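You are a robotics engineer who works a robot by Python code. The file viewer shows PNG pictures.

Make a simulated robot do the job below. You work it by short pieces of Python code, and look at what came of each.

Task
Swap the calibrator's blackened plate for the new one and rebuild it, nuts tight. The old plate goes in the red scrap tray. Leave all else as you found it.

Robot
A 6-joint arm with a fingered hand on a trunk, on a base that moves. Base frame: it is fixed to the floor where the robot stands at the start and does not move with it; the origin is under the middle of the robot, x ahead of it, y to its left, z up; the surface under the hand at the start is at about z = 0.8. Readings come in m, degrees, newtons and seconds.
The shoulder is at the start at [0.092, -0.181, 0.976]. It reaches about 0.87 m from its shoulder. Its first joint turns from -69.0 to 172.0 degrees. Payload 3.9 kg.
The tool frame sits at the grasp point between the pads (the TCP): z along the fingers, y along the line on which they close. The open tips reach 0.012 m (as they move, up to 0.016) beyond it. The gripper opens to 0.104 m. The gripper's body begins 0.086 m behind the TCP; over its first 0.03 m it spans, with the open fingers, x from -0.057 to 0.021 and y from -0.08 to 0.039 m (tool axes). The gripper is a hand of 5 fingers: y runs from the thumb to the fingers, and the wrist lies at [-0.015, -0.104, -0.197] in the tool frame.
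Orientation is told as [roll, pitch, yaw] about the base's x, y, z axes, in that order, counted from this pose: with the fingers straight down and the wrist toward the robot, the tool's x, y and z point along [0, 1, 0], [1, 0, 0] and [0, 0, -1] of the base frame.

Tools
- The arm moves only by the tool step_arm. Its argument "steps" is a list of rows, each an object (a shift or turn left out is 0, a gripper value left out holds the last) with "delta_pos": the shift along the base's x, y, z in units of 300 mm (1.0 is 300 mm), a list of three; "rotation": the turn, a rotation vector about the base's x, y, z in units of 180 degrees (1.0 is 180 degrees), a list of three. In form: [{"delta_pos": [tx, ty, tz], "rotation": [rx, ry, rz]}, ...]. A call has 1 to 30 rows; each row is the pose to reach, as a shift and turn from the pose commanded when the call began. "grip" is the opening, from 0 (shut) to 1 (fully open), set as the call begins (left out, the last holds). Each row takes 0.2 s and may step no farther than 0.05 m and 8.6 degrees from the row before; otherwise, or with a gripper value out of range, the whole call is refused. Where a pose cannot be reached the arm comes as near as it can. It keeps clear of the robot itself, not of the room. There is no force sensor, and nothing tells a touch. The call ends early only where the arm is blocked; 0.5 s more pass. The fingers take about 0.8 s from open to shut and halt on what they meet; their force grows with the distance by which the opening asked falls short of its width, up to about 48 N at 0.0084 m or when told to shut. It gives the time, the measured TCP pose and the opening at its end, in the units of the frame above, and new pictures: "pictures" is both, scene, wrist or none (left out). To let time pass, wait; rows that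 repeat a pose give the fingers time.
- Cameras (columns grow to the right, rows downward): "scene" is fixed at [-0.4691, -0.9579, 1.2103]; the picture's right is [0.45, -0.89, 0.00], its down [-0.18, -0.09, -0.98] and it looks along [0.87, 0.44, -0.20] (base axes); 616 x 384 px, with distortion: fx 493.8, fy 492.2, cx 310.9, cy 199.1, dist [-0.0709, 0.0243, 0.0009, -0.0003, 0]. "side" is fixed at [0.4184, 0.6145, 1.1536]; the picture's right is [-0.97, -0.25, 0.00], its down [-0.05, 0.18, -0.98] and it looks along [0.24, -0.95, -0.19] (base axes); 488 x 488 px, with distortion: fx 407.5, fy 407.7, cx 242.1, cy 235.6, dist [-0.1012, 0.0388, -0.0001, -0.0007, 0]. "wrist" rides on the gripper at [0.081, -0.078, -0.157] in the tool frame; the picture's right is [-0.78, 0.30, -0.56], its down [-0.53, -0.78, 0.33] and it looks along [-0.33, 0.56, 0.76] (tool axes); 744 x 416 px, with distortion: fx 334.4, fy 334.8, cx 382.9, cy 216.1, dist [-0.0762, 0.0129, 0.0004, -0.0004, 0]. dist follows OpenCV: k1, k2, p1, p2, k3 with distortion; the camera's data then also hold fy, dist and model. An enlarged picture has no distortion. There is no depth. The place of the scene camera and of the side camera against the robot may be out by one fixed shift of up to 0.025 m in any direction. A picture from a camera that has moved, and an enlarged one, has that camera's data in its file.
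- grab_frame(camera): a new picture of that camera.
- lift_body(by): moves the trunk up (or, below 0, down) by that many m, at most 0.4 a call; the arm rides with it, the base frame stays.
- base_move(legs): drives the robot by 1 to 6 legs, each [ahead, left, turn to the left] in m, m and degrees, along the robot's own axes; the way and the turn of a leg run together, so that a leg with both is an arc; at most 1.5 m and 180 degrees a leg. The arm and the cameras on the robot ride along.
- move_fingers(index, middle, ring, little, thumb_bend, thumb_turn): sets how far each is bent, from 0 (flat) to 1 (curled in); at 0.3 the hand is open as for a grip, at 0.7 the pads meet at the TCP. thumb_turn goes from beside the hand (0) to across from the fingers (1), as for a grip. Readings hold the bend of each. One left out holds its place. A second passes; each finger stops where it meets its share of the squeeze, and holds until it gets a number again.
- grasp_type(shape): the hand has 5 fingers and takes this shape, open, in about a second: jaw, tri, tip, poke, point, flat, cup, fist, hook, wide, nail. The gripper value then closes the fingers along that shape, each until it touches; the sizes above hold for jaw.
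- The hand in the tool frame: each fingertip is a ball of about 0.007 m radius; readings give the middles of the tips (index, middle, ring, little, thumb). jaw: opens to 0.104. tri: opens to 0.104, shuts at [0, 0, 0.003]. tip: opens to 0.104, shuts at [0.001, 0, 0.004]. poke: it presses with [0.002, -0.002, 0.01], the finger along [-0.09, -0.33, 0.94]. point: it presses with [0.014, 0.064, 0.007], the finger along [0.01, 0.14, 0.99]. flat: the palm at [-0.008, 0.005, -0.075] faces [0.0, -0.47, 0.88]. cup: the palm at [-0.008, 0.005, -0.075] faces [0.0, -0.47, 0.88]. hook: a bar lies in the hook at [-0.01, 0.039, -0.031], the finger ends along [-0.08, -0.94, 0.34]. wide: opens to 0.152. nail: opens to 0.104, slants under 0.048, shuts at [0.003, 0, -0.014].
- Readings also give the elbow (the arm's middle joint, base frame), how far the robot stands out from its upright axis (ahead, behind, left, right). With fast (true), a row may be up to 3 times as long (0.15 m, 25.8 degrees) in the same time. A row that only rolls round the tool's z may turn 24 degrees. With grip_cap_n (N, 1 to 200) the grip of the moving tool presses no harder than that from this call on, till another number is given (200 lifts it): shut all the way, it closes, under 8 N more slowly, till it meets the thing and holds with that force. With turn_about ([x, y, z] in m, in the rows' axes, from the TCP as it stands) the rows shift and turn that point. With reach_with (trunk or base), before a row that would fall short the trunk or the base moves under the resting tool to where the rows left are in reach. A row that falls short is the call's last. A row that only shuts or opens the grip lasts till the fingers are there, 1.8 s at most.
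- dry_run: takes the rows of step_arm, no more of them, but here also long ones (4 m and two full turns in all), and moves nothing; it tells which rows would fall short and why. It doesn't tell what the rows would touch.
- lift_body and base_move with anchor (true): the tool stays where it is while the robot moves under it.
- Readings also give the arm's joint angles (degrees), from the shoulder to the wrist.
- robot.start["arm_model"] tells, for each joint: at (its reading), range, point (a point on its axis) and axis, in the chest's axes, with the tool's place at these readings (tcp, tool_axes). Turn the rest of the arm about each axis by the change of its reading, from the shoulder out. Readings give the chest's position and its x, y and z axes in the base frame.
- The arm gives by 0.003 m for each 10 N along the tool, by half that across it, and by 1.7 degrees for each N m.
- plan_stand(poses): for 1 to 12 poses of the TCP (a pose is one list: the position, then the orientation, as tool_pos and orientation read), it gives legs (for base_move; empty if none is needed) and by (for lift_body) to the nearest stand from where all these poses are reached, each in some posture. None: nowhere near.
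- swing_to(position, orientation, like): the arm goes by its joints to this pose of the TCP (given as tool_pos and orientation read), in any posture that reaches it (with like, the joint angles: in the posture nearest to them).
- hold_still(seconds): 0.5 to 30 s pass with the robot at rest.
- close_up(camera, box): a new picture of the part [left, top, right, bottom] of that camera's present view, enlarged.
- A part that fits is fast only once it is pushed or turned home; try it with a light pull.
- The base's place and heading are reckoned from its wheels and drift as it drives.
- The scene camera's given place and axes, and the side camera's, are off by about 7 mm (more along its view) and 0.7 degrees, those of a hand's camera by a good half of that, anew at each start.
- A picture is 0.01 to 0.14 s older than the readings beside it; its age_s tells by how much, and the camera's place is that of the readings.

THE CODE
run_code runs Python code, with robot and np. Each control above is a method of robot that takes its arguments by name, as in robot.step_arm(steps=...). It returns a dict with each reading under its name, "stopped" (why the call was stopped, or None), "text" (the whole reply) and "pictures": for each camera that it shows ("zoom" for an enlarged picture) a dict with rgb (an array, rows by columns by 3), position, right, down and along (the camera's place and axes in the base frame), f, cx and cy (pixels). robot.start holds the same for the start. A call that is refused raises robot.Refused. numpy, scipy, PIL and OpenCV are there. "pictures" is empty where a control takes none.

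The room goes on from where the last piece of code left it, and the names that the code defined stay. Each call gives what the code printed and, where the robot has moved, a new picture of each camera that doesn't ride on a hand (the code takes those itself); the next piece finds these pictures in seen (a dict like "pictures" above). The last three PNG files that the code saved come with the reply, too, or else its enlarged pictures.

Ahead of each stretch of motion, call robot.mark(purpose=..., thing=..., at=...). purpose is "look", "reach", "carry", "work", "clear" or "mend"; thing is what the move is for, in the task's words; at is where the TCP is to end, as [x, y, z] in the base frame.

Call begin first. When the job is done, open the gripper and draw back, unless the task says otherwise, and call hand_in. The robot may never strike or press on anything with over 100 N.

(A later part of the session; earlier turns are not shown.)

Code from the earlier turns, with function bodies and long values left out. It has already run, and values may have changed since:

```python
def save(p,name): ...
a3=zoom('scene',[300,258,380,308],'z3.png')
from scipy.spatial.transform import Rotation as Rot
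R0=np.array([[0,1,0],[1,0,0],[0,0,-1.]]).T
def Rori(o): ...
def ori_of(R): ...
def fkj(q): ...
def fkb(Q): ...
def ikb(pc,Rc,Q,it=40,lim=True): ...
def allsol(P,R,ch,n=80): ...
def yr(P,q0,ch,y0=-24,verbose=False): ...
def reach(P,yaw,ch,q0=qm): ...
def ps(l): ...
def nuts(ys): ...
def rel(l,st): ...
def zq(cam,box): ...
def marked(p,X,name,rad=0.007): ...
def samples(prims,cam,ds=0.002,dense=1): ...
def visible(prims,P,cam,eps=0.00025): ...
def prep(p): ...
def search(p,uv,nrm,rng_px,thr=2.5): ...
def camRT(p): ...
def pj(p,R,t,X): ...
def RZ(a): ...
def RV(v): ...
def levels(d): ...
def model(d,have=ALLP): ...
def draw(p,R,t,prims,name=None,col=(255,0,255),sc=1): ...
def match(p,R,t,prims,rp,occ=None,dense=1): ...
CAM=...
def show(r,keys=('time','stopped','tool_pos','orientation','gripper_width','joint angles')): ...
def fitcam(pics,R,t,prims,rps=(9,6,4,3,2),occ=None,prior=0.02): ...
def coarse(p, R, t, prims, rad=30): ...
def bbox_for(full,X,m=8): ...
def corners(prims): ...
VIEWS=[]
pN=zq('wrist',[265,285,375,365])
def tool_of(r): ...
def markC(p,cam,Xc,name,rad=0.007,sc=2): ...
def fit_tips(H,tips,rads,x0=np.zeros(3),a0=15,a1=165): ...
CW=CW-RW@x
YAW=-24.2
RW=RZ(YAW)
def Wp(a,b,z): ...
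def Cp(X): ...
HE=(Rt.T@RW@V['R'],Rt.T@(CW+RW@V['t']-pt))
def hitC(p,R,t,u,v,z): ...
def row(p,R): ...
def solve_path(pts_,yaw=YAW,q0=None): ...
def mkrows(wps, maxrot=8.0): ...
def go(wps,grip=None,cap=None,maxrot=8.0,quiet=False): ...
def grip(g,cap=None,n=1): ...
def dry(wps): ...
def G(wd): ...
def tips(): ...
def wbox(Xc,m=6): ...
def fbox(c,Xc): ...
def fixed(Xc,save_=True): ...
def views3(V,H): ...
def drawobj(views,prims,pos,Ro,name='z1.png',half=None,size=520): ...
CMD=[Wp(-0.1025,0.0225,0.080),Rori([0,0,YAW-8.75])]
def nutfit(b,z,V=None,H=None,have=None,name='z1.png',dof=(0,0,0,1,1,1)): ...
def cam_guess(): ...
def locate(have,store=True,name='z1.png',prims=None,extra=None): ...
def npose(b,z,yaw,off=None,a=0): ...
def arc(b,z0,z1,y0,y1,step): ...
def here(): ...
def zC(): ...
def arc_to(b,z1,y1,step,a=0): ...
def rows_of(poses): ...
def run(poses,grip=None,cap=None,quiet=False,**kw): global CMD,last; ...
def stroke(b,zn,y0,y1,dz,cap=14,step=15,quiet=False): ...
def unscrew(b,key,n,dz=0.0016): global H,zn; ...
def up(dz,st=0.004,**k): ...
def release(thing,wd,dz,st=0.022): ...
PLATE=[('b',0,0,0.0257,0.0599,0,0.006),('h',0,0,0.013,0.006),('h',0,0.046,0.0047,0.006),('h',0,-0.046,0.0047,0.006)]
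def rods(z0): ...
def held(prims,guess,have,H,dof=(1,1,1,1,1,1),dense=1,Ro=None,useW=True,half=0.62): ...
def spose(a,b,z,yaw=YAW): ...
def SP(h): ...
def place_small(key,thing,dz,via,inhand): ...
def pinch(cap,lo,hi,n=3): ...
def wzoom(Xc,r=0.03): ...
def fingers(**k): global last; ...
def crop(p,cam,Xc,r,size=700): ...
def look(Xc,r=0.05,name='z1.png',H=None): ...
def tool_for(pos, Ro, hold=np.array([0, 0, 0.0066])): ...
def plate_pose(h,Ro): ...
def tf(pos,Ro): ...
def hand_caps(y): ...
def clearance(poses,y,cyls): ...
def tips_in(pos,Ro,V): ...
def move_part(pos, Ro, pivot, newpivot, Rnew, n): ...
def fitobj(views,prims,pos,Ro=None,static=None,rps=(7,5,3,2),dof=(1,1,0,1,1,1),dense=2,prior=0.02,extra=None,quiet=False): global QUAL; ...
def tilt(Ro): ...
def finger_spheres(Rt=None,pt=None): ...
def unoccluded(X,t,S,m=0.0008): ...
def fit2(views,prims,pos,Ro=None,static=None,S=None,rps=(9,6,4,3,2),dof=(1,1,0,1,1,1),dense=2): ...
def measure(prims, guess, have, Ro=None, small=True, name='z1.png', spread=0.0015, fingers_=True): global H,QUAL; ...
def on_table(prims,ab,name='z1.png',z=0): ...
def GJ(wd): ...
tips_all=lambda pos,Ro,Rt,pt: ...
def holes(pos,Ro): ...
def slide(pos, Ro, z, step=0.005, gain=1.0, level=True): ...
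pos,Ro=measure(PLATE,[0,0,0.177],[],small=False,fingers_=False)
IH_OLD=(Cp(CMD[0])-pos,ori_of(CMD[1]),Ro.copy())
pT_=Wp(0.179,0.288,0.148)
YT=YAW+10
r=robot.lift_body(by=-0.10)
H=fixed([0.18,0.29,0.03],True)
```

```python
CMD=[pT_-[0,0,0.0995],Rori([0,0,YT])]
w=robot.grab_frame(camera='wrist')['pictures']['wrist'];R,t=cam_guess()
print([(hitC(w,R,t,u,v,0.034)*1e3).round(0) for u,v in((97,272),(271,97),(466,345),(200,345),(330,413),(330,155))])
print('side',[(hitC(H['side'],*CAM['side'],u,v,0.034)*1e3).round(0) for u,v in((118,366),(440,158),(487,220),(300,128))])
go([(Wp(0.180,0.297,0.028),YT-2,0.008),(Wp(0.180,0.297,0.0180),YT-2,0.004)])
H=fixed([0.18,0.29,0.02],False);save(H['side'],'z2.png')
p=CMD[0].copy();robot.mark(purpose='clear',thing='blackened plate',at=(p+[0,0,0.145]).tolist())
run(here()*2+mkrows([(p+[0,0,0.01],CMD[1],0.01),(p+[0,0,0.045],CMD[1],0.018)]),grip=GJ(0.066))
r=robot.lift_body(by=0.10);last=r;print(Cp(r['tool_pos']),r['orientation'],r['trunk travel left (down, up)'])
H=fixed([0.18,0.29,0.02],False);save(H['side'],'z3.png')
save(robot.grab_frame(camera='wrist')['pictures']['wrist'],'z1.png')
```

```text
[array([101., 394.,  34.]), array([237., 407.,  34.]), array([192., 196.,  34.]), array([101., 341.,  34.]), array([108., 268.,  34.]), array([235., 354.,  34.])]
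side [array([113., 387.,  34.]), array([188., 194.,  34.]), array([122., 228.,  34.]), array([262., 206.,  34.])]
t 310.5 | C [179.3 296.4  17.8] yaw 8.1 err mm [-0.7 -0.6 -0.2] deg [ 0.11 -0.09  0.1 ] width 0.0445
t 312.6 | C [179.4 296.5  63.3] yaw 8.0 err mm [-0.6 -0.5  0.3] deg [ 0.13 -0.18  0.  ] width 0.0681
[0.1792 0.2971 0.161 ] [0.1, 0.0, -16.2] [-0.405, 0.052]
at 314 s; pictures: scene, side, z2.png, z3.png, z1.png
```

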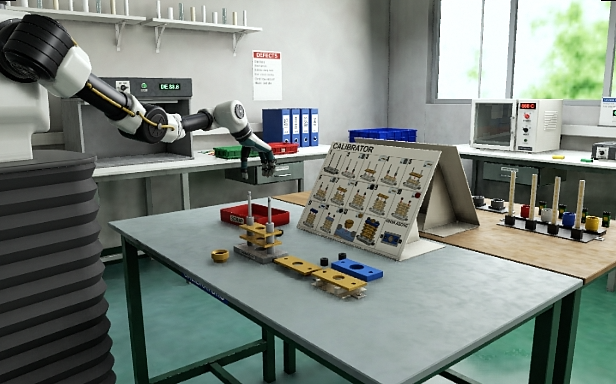

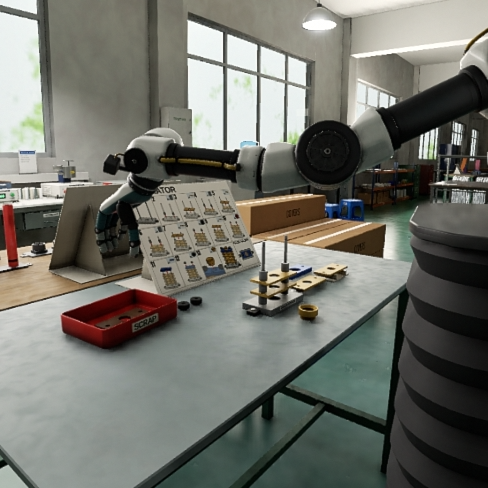

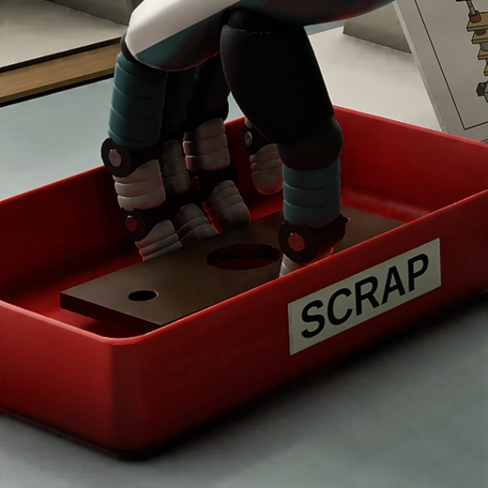

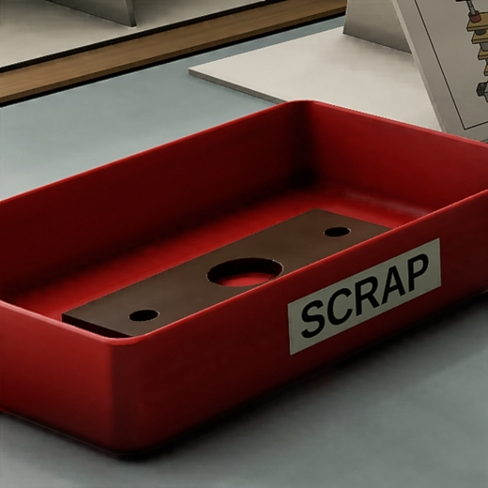

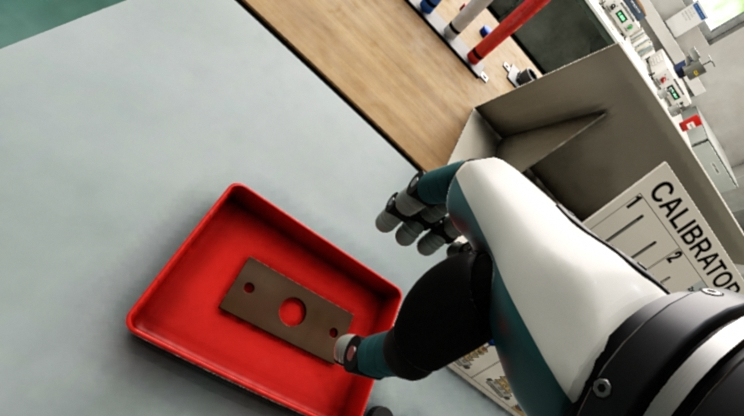

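```python
CMD=[Wp(0.180,0.297,0.1622),Rori([0,0,YT-2])]
pos,Ro=measure(PLATE,[0.0003,-0.301,0.0175],[],small=False,name=None,fingers_=False,spread=0.002)
NP_=(pos.copy(),Ro.copy())
drawobj([(H[c],*CAM[c]) for c in H],PLATE,pos,Ro,'z1.png',half=0.7,size=700)
V0=VIEWS[0];z=pos[2]
print('ribs from above',[(hitC(pN,V0['R'],V0['t'],u,v,z)*1e3).round(1) for u,v in((361,96),(374,104),(456,176),(468,186),(271,222),(283,231),(372,306),(384,316))])
print('ribs scene',[(hitC(a3,*CAM['scene'],u,v,z)*1e3).round(1) for u,v in((122,166),(140,173),(265,229),(283,237))])
```

```text
part at [   0.29 -300.47   17.8 ] rot [ 0.05 -0.07  0.04] fit 0.92 of 474
ribs from above [array([  34.4, -266.8,   17.8]), array([  35.5, -274.1,   17.8]), array([  35.1, -327.1,   17.8]), array([  35.2, -334.9,   17.8]), array([ -34.1, -266.9,   17.8]), array([ -33.8, -273.7,   17.8]), array([ -34.1, -327.3,   17.8]), array([ -34.2, -334.7,   17.8])]
ribs scene [array([ -35.6, -267.8,   17.8]), array([ -35.2, -275.2,   17.8]), array([ -36.2, -328.6,   17.8]), array([ -36.3, -335.9,   17.8])]
at 314 s; pictures: z1.png
```

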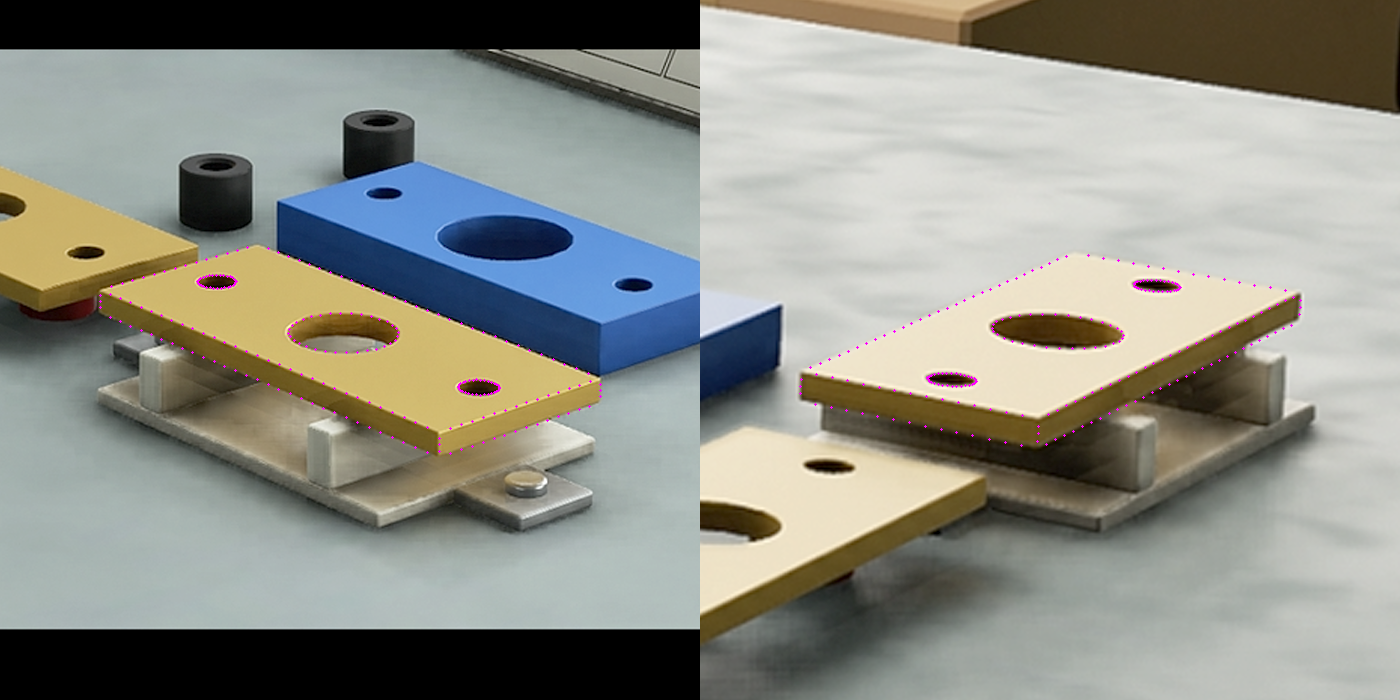

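```python
pP=Wp(0.0003,-0.3005+0.009,0.0240)
robot.mark(purpose='reach',thing='new plate',at=pP.tolist())
go([(Wp(0.13,0.12,0.19),YAW+4,0.04),(Wp(0.075,-0.10,0.19),YAW,0.045),(Wp(0.04,-0.27,0.12),YAW,0.04),(pP+[0,0,0.035],YAW,0.03),(pP+[0,0,0.010],YAW,0.013),(pP,YAW,0.005)],grip=GJ(0.068),cap=25);print(tips())
def tool_seen(prims,pos,Ro,occ_static=None):
    # tool pose from the wrist camera, taking a part of known pose as the reference
    R,t=cam_guess();p=zq('wrist',wbox(corners(prims)@Ro.T+pos,12));Rl,tl=Ro.T@R,Ro.T@(t-pos)
    r=fit2([(p,R,t)],prims,pos,Ro,occ_static,finger_spheres(*tool_of(last)),rps=(12,8,5,3,2),dof=(0,0,1,1,1,1),dense=1)
    Q=Ro@r[1].T;R2,t2=Q@R,Q@(t-r[0])+pos;Rt=RW@R2@HE[0].T;pt=CW+RW@t2-Rt@HE[1]
    print('  seen tool in C',(Cp(pt)*1e3).round(1),'vs cmd',((pt-CMD[0])@RW*1e3).round(1),np.degrees(RW.T@Rot.from_matrix(Rt@CMD[1].T).as_rotvec()).round(2),'fit %.2f of %d'%r[2:])
    drawobj([(p,R2,t2)],prims,pos,Ro,'z1.png',half=0.7,size=700)
    return Rt,pt
Rt,pt=tool_seen(PLATE,*NP_);print(tips_all(*NP_,Rt,pt));H=look([0,-0.3,0.03],0.07,'z2.png')
```

```text
t 320.2 | C [   0.2 -291.7   23.4] yaw 0.0 err mm [-0.1 -0.2 -0.6] deg [0.1 0.  0. ] width 0.069
[[5.5, 41.6, 4.7], [-10.6, 41.3, 3.8], [-27.3, 40.9, 0.2], [-43.0, 43.1, -13.0], [-0.1, -42.0, 3.3]]
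  seen tool in C [  -1.1 -292.4   23.4] vs cmd [-1.4 -0.9 -0.6] [0.1  0.   0.44] fit 0.85 of 156
[[40.2, 13.9, 0.8], [40.0, -2.2, 1.7], [39.7, -18.9, 5.3], [42.1, -34.6, 18.5], [-43.4, 7.7, 2.3]]
at 320 s; pictures: scene, side, z1.png, z2.png
```

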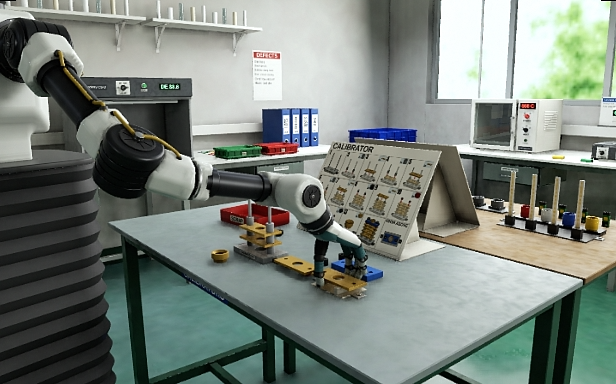

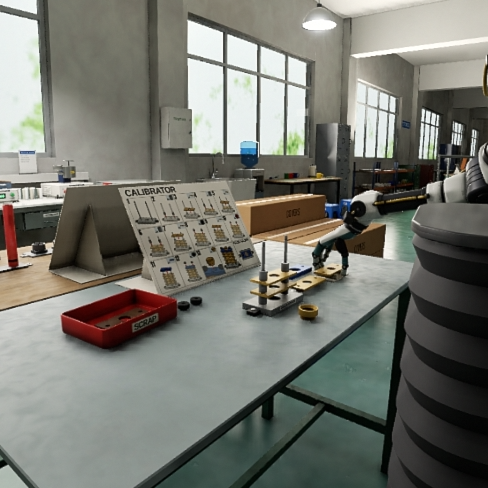

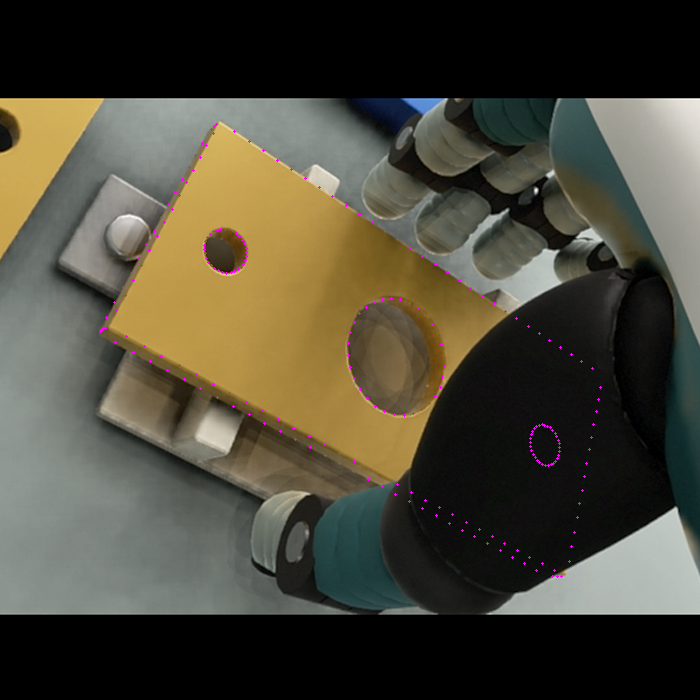

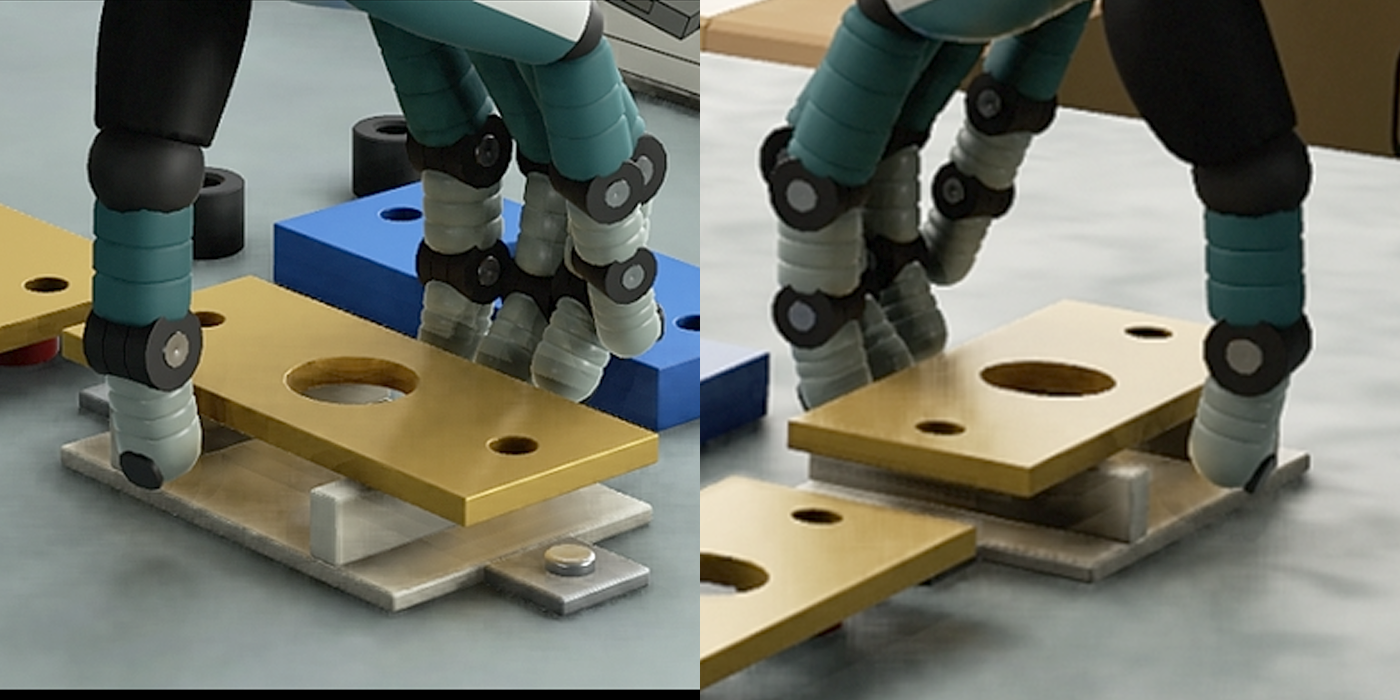

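```python
run([(CMD[0]+RW@[0.001,0,0.0004],CMD[1])]*4,grip=GJ(0.043),cap=25);print(tips())
assert 0.041<last['gripper_width']<0.052
robot.mark(purpose='carry',thing='new plate',at=Wp(0,0.009,0.100).tolist())
go([(CMD[0]+[0,0,0.006],YAW,0.003),(CMD[0]+RW@[0.004,0,0.03],YAW,0.012)]);print(tips())
pos,Ro=measure(PLATE,[0.0045,-0.3005,0.0475],[],small=False,fingers_=False,spread=0.002)
print(Cp(CMD[0])-pos)
```

```text
t 321.5 | C [   1.4 -291.2   23.1] yaw 0.0 err mm [ 0.1  0.3 -1.3] deg [0.1 0.  0. ] width 0.0425
[[6.6, 30.0, 4.2], [-11.0, 30.7, 3.7], [-28.1, 29.6, 0.1], [-42.5, 25.9, -11.9], [1.5, -31.1, 2.8]]
t 323.1 | C [   4.9 -292.5   55.4] yaw -0.2 err mm [-0.4 -1.   1. ] deg [ 0.2 -0.  -0.2] width 0.0446
[[6.6, 30.0, 4.2], [-10.2, 30.9, 4.8], [-27.8, 26.3, -0.2], [-42.5, 25.9, -11.9], [-0.1, -31.2, 2.7]]
  part at [   5.93 -300.43   49.91] rot [-0.32 -1.91 -0.3 ] fit 0.23 of 474
[-0.0006  0.0089  0.0045]
at 323 s; pictures: scene, side, z1.png
```

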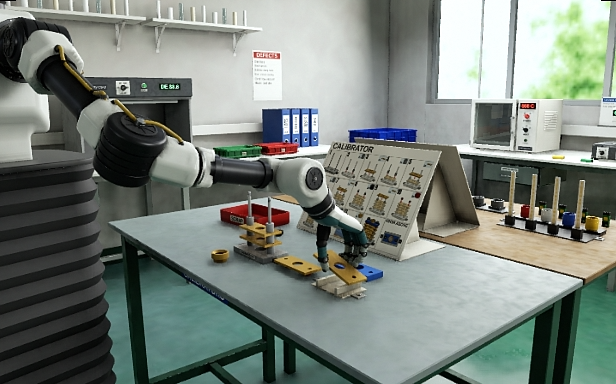

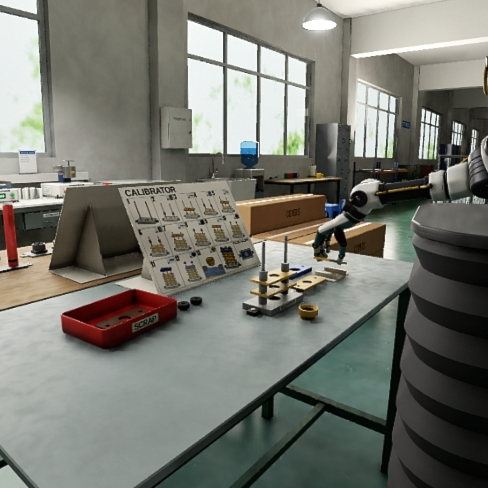

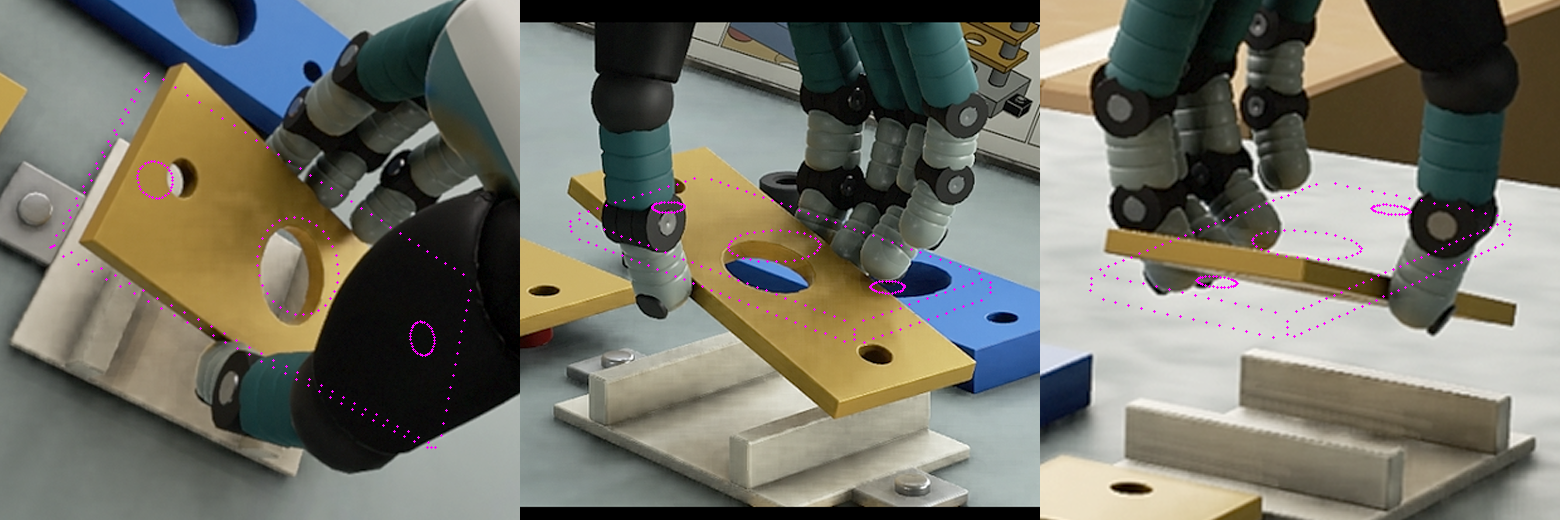

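```python
vs=[(H[c],*CAM[c]) for c in H];best=None
for ang in(14,17,20,23):
    for dz in(-0.003,0):
        Q=RV(np.radians([ang,0,0]));c0=np.array([0.005,-0.2915,0.0515+dz])
        r=fit2(vs,PLATE,c0+Q@[0,-0.009,-0.003],Q,None,None,dof=(1,1,1,1,1,1),dense=1,rps=(9,6,4,3,2))
        if best is None or r[2]>best[2]:best=r
pos,Ro=best[:2];print(pos,Rot.from_matrix(Ro).as_euler('xyz',degrees=True),best[2:])
print('R end',pos+Ro@[0,-0.06,0],tips_all(pos,Ro,CMD[1],CMD[0]))
drawobj(vs,PLATE,pos,Ro,'z1.png',half=0.7,size=700)
```

```text
[ 0.0027 -0.2998  0.0449] [16.5278  1.07   -0.7807] (np.float64(0.7349081364829396), 381)
R end [ 0.0016 -0.3573  0.0278] [[32.3, 16.4, 1.3], [33.5, 0.1, 5.6], [29.0, -15.4, 15.3], [28.6, -26.2, 30.7], [-28.8, 9.3, 3.8]]
at 323 s; pictures: z1.png
```

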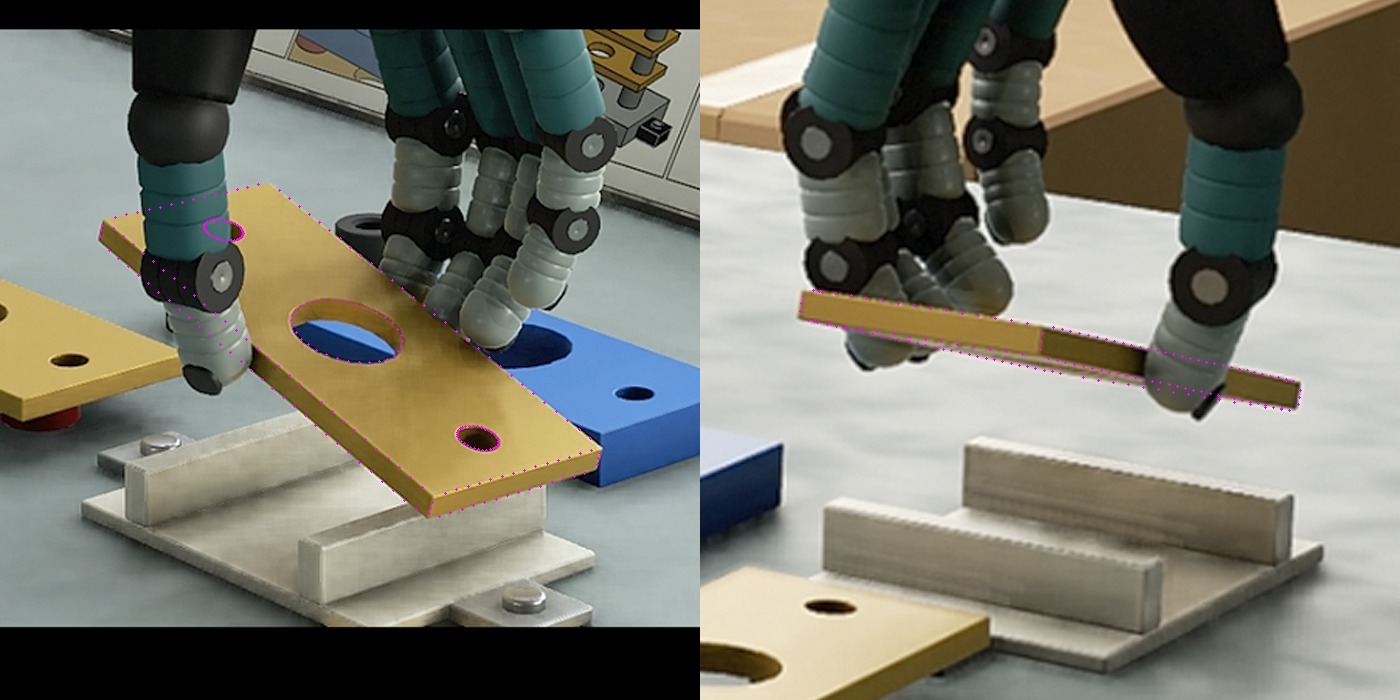

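```python
rows=move_part(pos,Ro,[0,0,0],[0.009,-0.3005,0.036],np.eye(3),4)
rows+=[(rows[-1][0]+RW@[0.0035*k/2,0,-0.011*k/2],rows[-1][1]) for k in(1,2)]
robot.mark(purpose='mend',thing='new plate, tipped in the grip',at=(rows[-1][0]-[0,0,0.007]).tolist())
run(rows);print(tips())
pos,Ro=measure(PLATE,[0.0125,-0.3005,0.025],[],small=False,fingers_=False,spread=0.002)
```

```text
t 325.0 | C [  15.8 -288.7   35.5] yaw 1.3 err mm [0.9 1.1 3.7] deg [-0.15 -0.2   0.24] width 0.0389
[[6.0, 25.7, 3.1], [-11.0, 26.3, 3.6], [-28.5, 23.7, 0.4], [-42.8, 24.1, -11.8], [-0.1, -25.0, 2.2]]
  part at [  15.81 -299.59   23.48] rot [-0.11 -0.33  1.66] fit 0.35 of 474
at 325 s; pictures: scene, side, z1.png
```

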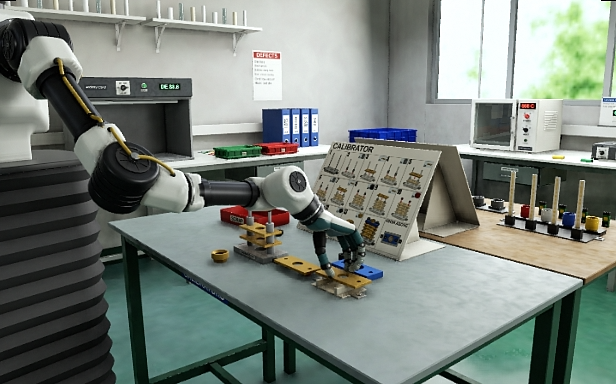

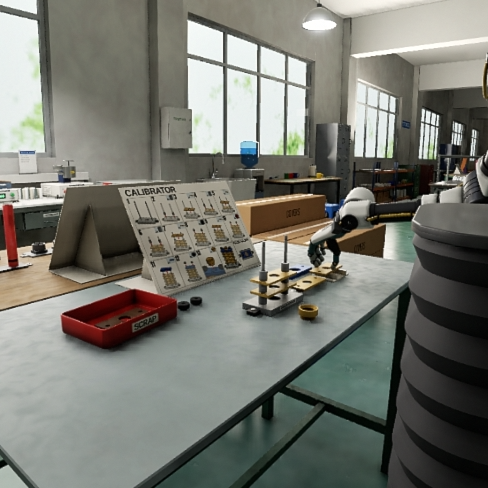

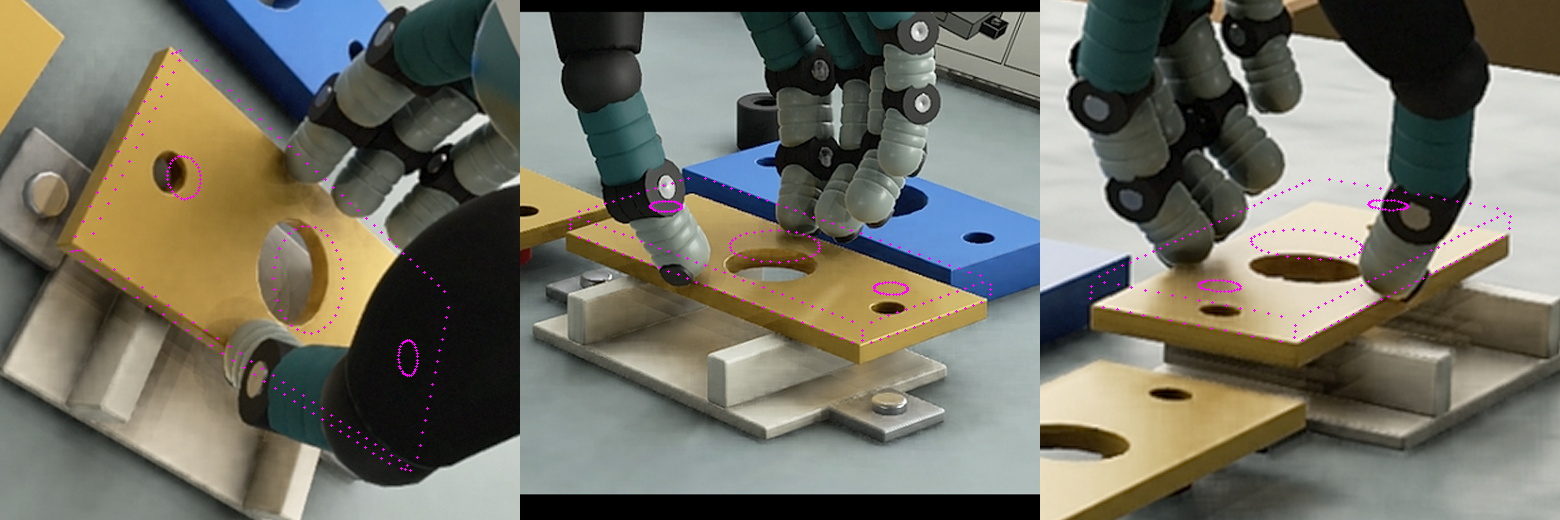

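```python
RH=RW@RV(np.radians([4,0,0]))@R0   # hand rolled 4 degrees, ring finger lower
p=Wp(0.015,-0.296,0.046)
robot.mark(purpose='mend',thing='new plate',at=Wp(0.015,-0.299,0.024).tolist())
go([(CMD[0]+[0,0,0.007],CMD[1],0.007)],quiet=True)
go([(p,RH,0.006)],grip=GJ(0.066),maxrot=5.2);print(tips())
pos,Ro=measure(PLATE,[0.015,-0.3,0.0178],[],Ro=RZ(1),small=False,fingers_=False,spread=0.002)
```

```text
t 327.3 | C [  14.7 -297.1   47.5] yaw 0.1 err mm [-0.3 -1.1  1.5] deg [-0.1 -0.1  0.1] width 0.0659
[[5.4, 40.2, 4.6], [-10.9, 39.4, 4.5], [-28.1, 40.1, 0.5], [-42.1, 42.1, -11.5], [-0.6, -41.0, 3.2]]
  part at [  14.69 -299.12   17.82] rot [ 0.04 -0.12  1.93] fit 0.84 of 474
at 327 s; pictures: scene, side, z1.png
```

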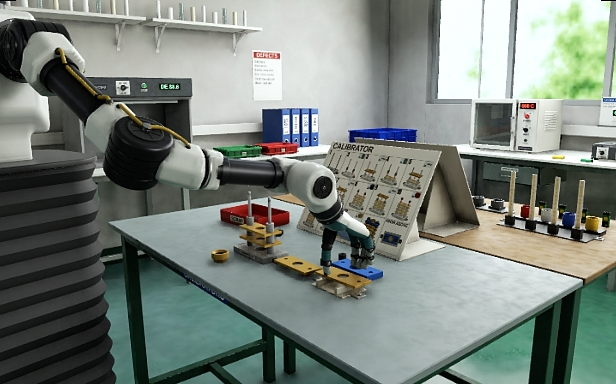

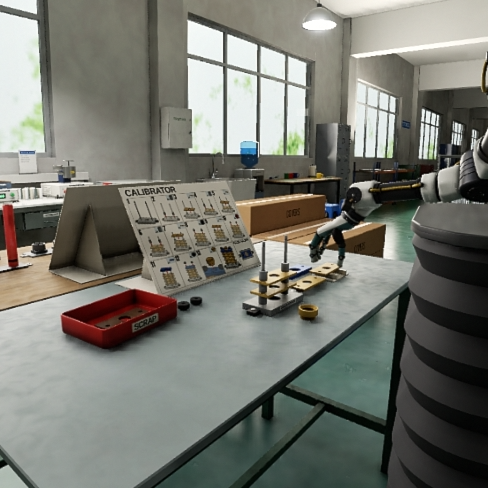

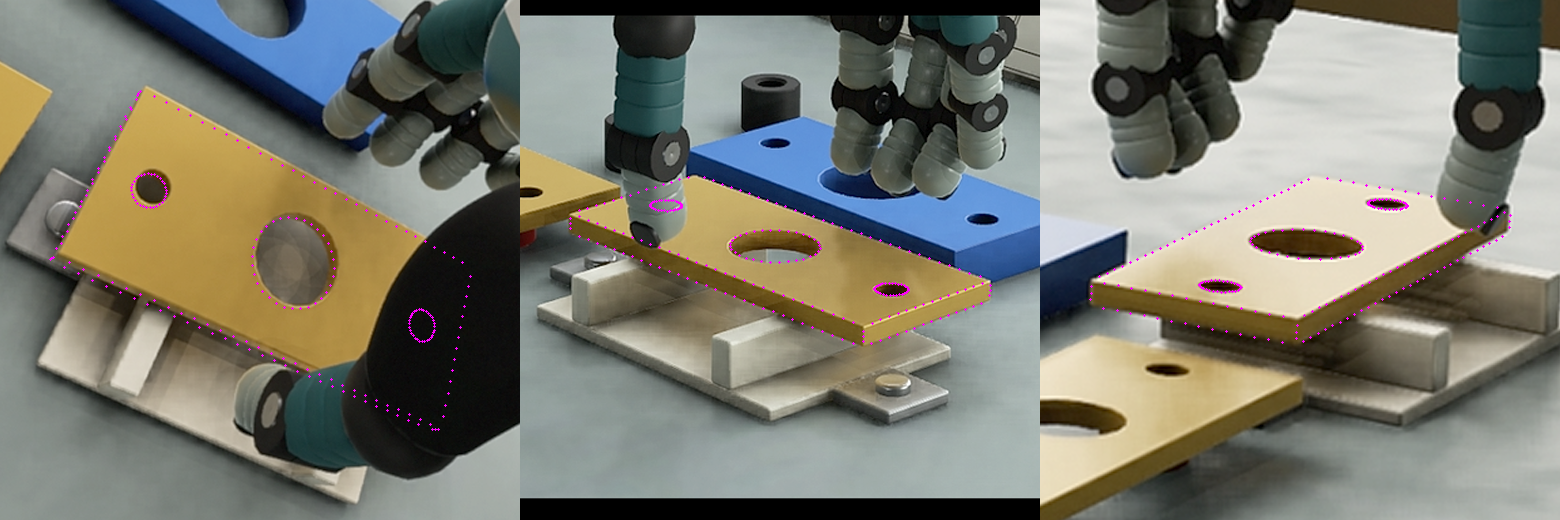

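```python
NP_=(pos.copy(),Ro.copy())
def plate_grip(pos,Ro,z=0.0064):
    Rz_=RZ(Rot.from_matrix(Ro).as_euler('xyz',degrees=True)[2]);return Wp(*(pos+Rz_@[0.0004,0.0012,z])),RW@Rz_@RV(np.radians([4,0,0]))@R0
pg,Rg=plate_grip(*NP_)
go([(pg+[0,0,0.008],Rg,0.008),(pg,Rg,0.004)]);print(tips())
Rt,pt=tool_seen(PLATE,*NP_);T=np.array(tips_all(*NP_,Rt,pt));print(T.tolist())
dz=np.clip(2.4-T[[0,1,2,4],2].mean(),-1.5,1.5)*1e-3;da=np.clip(-(T[[0,1,2],0].mean()+T[4,0]+1)/2,-1.5,1.5)*1e-3;print(dz,da)
run([(CMD[0]+RW@[da,0,dz],CMD[1])]*5,grip=GJ(0.036),cap=35);print(tips())
assert 0.037<last['gripper_width']<0.052
robot.mark(purpose='carry',thing='new plate',at=Wp(0,0.001,0.100).tolist())
go([(CMD[0]+[0,0,0.010],CMD[1],0.0034)]);print(tips())
pos,Ro=measure(PLATE,NP_[0]+[0,0,0.010],[],Ro=NP_[1],small=False,fingers_=False,spread=0.002,name='z2.png')
print(tips_all(pos,Ro,CMD[1],CMD[0]))
```

```text
t 328.5 | C [  15.9 -298.4   24.8] yaw 1.8 err mm [ 0.8 -0.5  0.6] deg [ 0.   -0.1  -0.13] width 0.0659
[[5.4, 40.2, 4.6], [-10.9, 39.4, 4.5], [-28.1, 40.1, 0.5], [-42.1, 42.1, -11.5], [-0.6, -41.0, 3.2]]
  seen tool in C [  14.5 -298.3   24.1] vs cmd [-0.5 -0.4 -0.2] [ 0.   -0.1   0.08] fit 0.75 of 159
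[[40.1, 6.6, 2.0], [39.3, -9.7, 1.0], [40.0, -27.1, 3.8], [42.0, -41.9, 14.8], [-41.1, 0.4, 3.0]]
-5.000000000000027e-05 0.00014999999999999858
t 330.5 | C [  16.  -299.5   25.2] yaw 1.8 err mm [ 0.8 -1.6  1. ] deg [ 0.   -0.1  -0.13] width 0.0406
[[4.9, 30.5, 4.0], [-10.9, 30.9, 4.0], [-28.1, 30.6, 0.5], [-42.1, 26.6, -11.8], [1.1, -28.7, 2.9]]
t 331.7 | C [  15.4 -297.7   33.6] yaw 1.8 err mm [ 0.2  0.3 -0.6] deg [ 0.   -0.   -0.13] width 0.0406
[[4.9, 30.5, 4.0], [-10.9, 30.9, 4.0], [-27.7, 30.4, 0.2], [-42.1, 26.6, -11.8], [-0.3, -29.7, 3.2]]
  part at [  14.97 -299.08   26.88] rot [-0.43  0.03  0.31] fit 0.76 of 474
[[30.6, 7.2, 3.7], [31.4, -8.6, 2.5], [31.4, -25.6, 5.0], [28.0, -41.0, 15.8], [-29.4, 0.2, 4.1]]
at 332 s; pictures: scene, side, z1.png, z2.png
```

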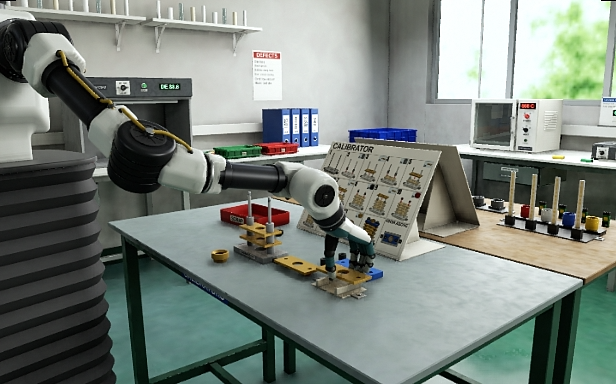

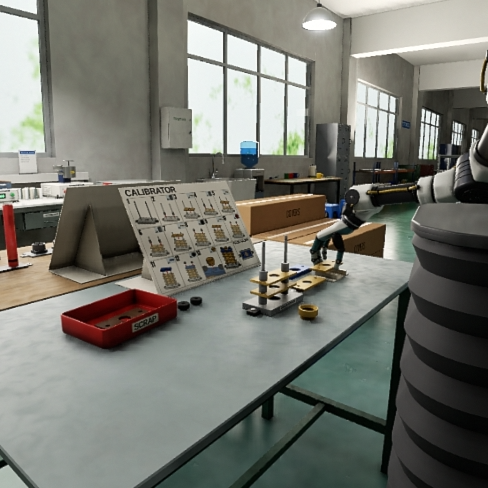

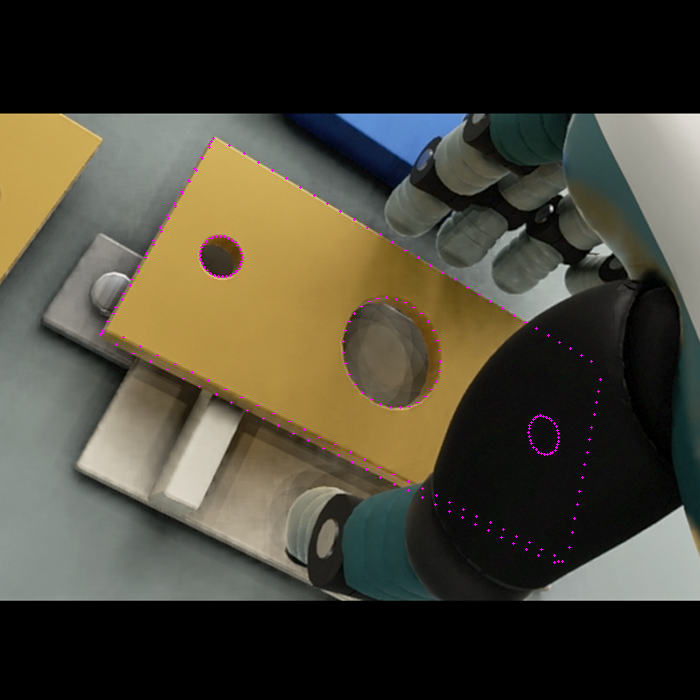

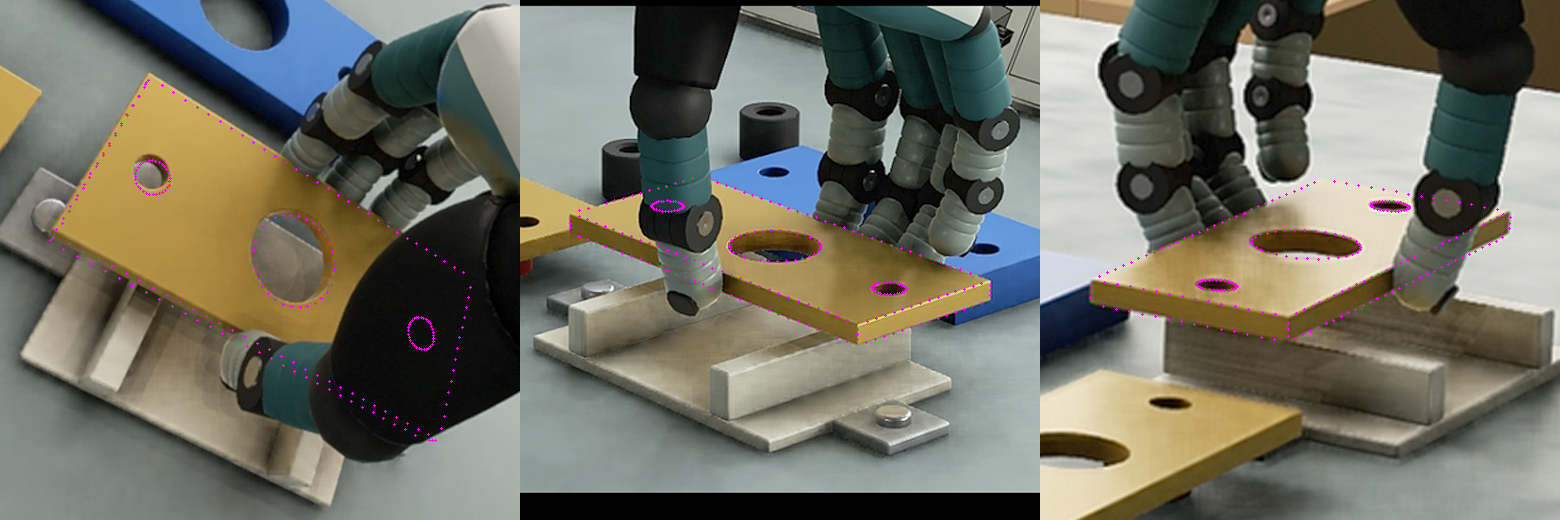

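```python
pf,Rf=move_part(pos,Ro,[0,0,0],[0,0,0.1675],np.eye(3),1)[0];print(Cp(pf),ori_of(Rf))
go([(Wp(0.018,-0.297,0.05),Rf,0.01),(Wp(0.045,-0.25,0.14),Rf,0.022),(Wp(0.04,-0.135,0.19),Rf,0.024),(Wp(0.008,-0.02,0.19),Rf,0.022),(pf+[0,0,0.012],Rf,0.012),(pf,Rf,0.006)]);print(tips())
pos,Ro=measure(PLATE,[0,0,0.1675],[],small=False,fingers_=False,spread=0.002);print('  holes',*holes(pos,Ro))
```

```text
[0.0002 0.0011 0.1748] [  4.4298  -0.0396 -22.5799]
t 336.8 | C [ -0.7  -0.  174.6] yaw 1.9 err mm [-1.  -1.1 -0.2] deg [0.36 0.25 0.28] width 0.0406
[[4.9, 30.5, 4.0], [-10.9, 30.9, 4.0], [-27.1, 30.8, -0.1], [-42.1, 26.6, -11.8], [-0.3, -29.7, 3.2]]
  part at [ -0.46   0.71 168.56] rot [0.1  0.08 0.35] fit 0.77 of 474
  holes [ -0.7  46.7 171.6] [ -0.2 -45.3 171.5]
at 337 s; pictures: scene, side, z1.png
```

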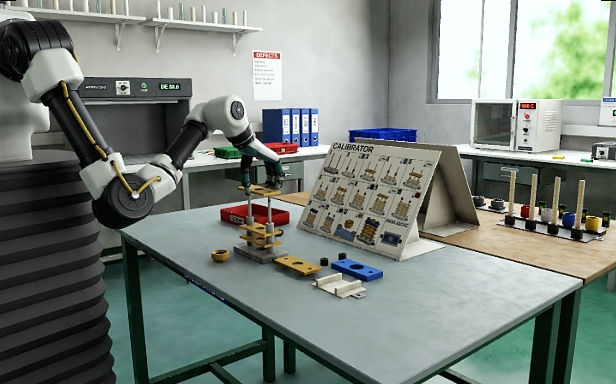

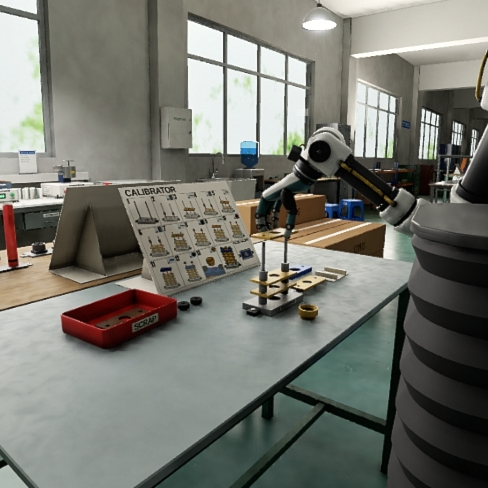

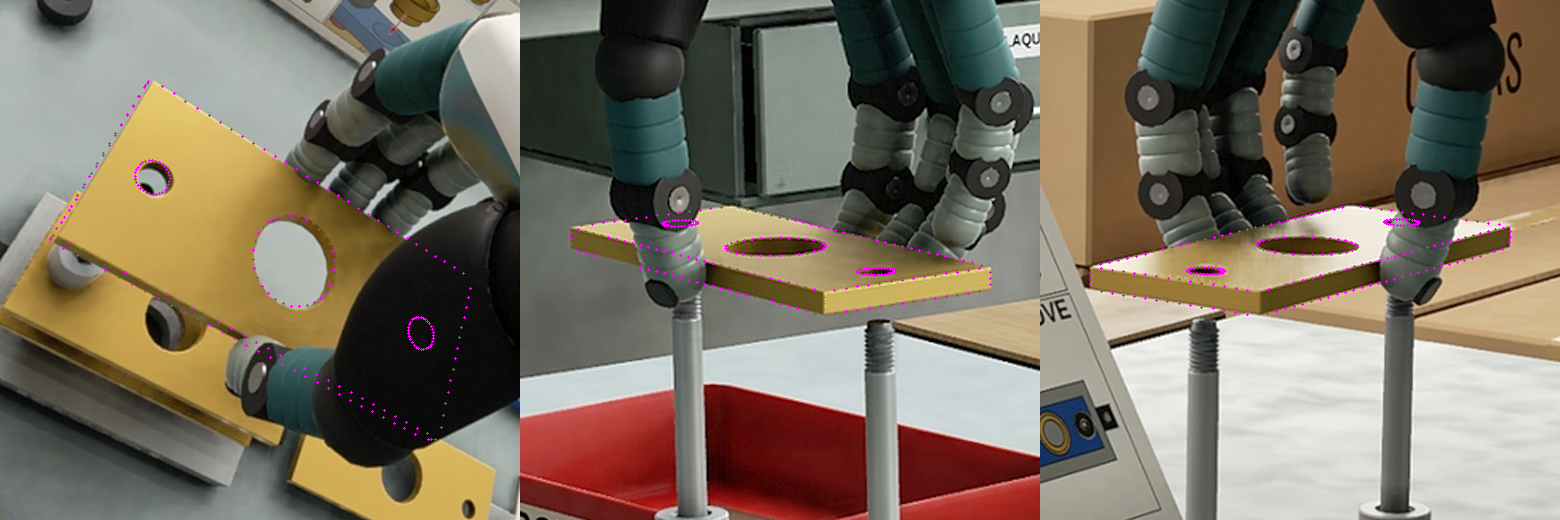

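```python
def stage(prims,z,step,have,tol=0.0016,maxt=2.5):
    global pos,Ro
    run(slide(pos,Ro,z,step))
    pos,Ro=measure(prims,[0,0,z],have,small=False,fingers_=False);hl=holes(pos,Ro);print('  holes',*hl)
    assert QUAL>0.55 and tilt(Ro)<maxt and abs(pos[2]-z)<tol,'check'
    return max(np.hypot(hl[0][0],hl[0][1]-46),np.hypot(hl[1][0],hl[1][1]+46))
e=stage(PLATE,0.1638,0.002,[])
assert e<1.2
stage(PLATE,0.153,0.0022,[])
```

```text
t 338.0 | C [  0.6   0.  170.2] yaw 1.3 err mm [-0.1 -0.4  0.2] deg [ 0.17 -0.08  0.03] width 0.0409
  part at [  1.31   0.21 164.28] rot [-0.18 -0.34 -0.48] fit 0.78 of 474
  holes [  1.7  46.2 167.1] [  0.9 -45.8 167.4]
Traceback (most recent call last):
  File "code92", line 9, in <module>
    assert e<1.2
           ^^^^^
AssertionError
at 338 s; pictures: scene, side, z1.png
```

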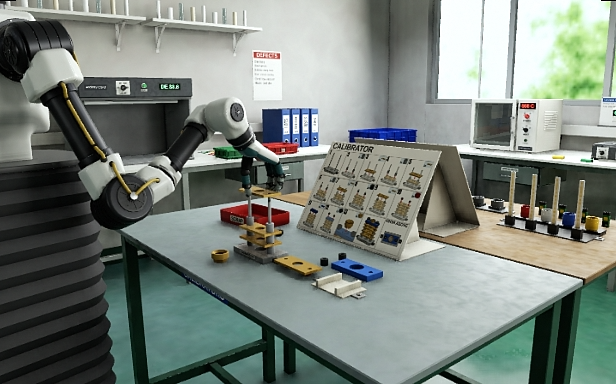

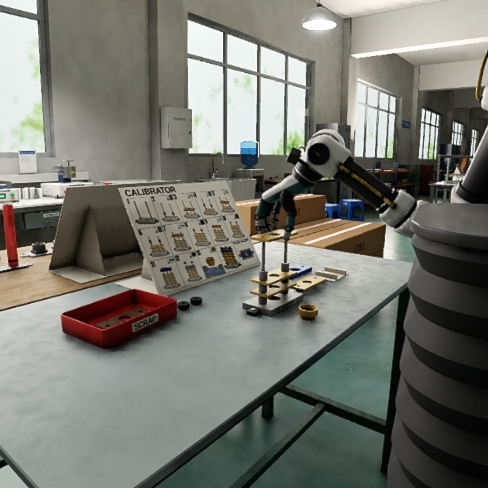

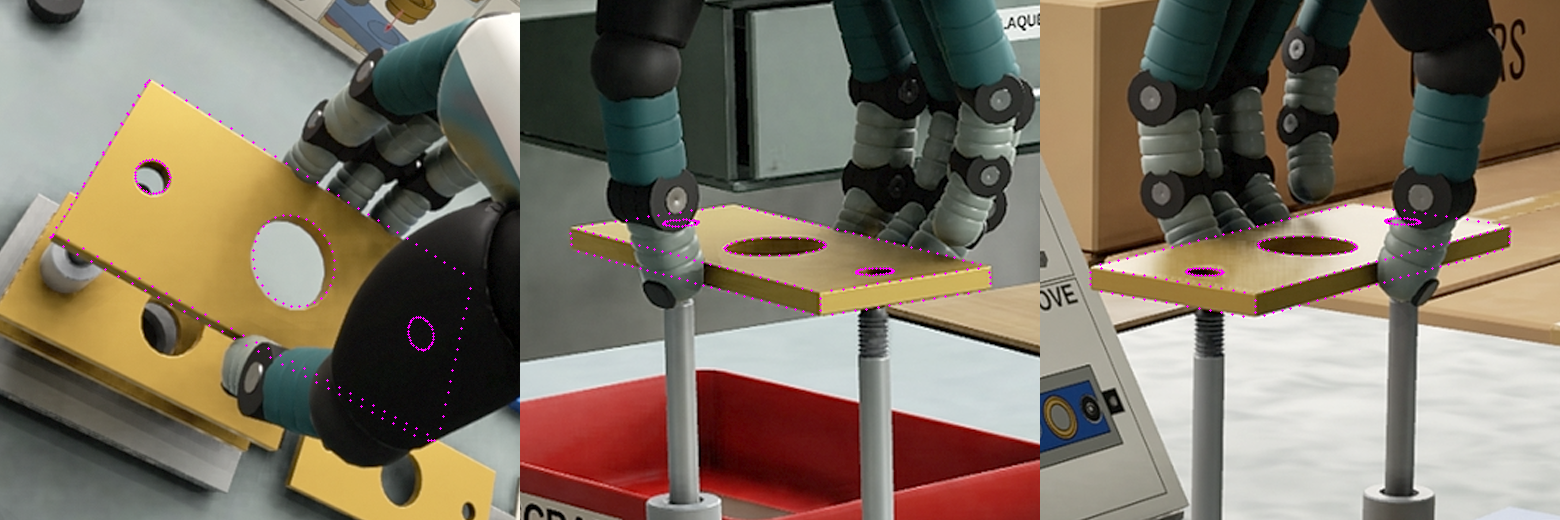

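```python
def stage(prims,z,step,have,tol=0.0016,maxt=2.5,gain=0.8,level=False):
    global pos,Ro
    run(slide(pos,Ro,z,step,gain,level))
    pos,Ro=measure(prims,[0,0,z],have,small=False,fingers_=False);hl=holes(pos,Ro);print('  holes',*hl)
    assert QUAL>0.55 and tilt(Ro)<maxt and abs(pos[2]-z)<tol,'check'
    return max(np.hypot(hl[0][0],hl[0][1]-46),np.hypot(hl[1][0],hl[1][1]+46))
e=stage(PLATE,0.1630,0.002,[])
assert e<1.2
stage(PLATE,0.153,0.0022,[],gain=0.6)
```

```text
t 338.9 | C [ -0.9  -0.4 169.6] yaw 1.8 err mm [-0.5 -0.7  0.8] deg [ 0.18 -0.08  0.15] width 0.0409
  part at [ -0.35   0.22 162.36] rot [-0.22 -0.24 -0.05] fit 0.77 of 474
  holes [ -0.3  46.2 165.2] [ -0.4 -45.8 165.5]
t 340.3 | C [ -0.1   0.6 159.2] yaw 1.8 err mm [ 0.   0.5 -0.2] deg [0.27 0.02 0.12] width 0.0409
  part at [  0.01   0.64 152.82] rot [-0.16 -0.24 -0.02] fit 0.76 of 457
  holes [  0.   46.6 155.7] [ -0.  -45.4 156. ]
at 340 s; pictures: scene, side, z1.png
```

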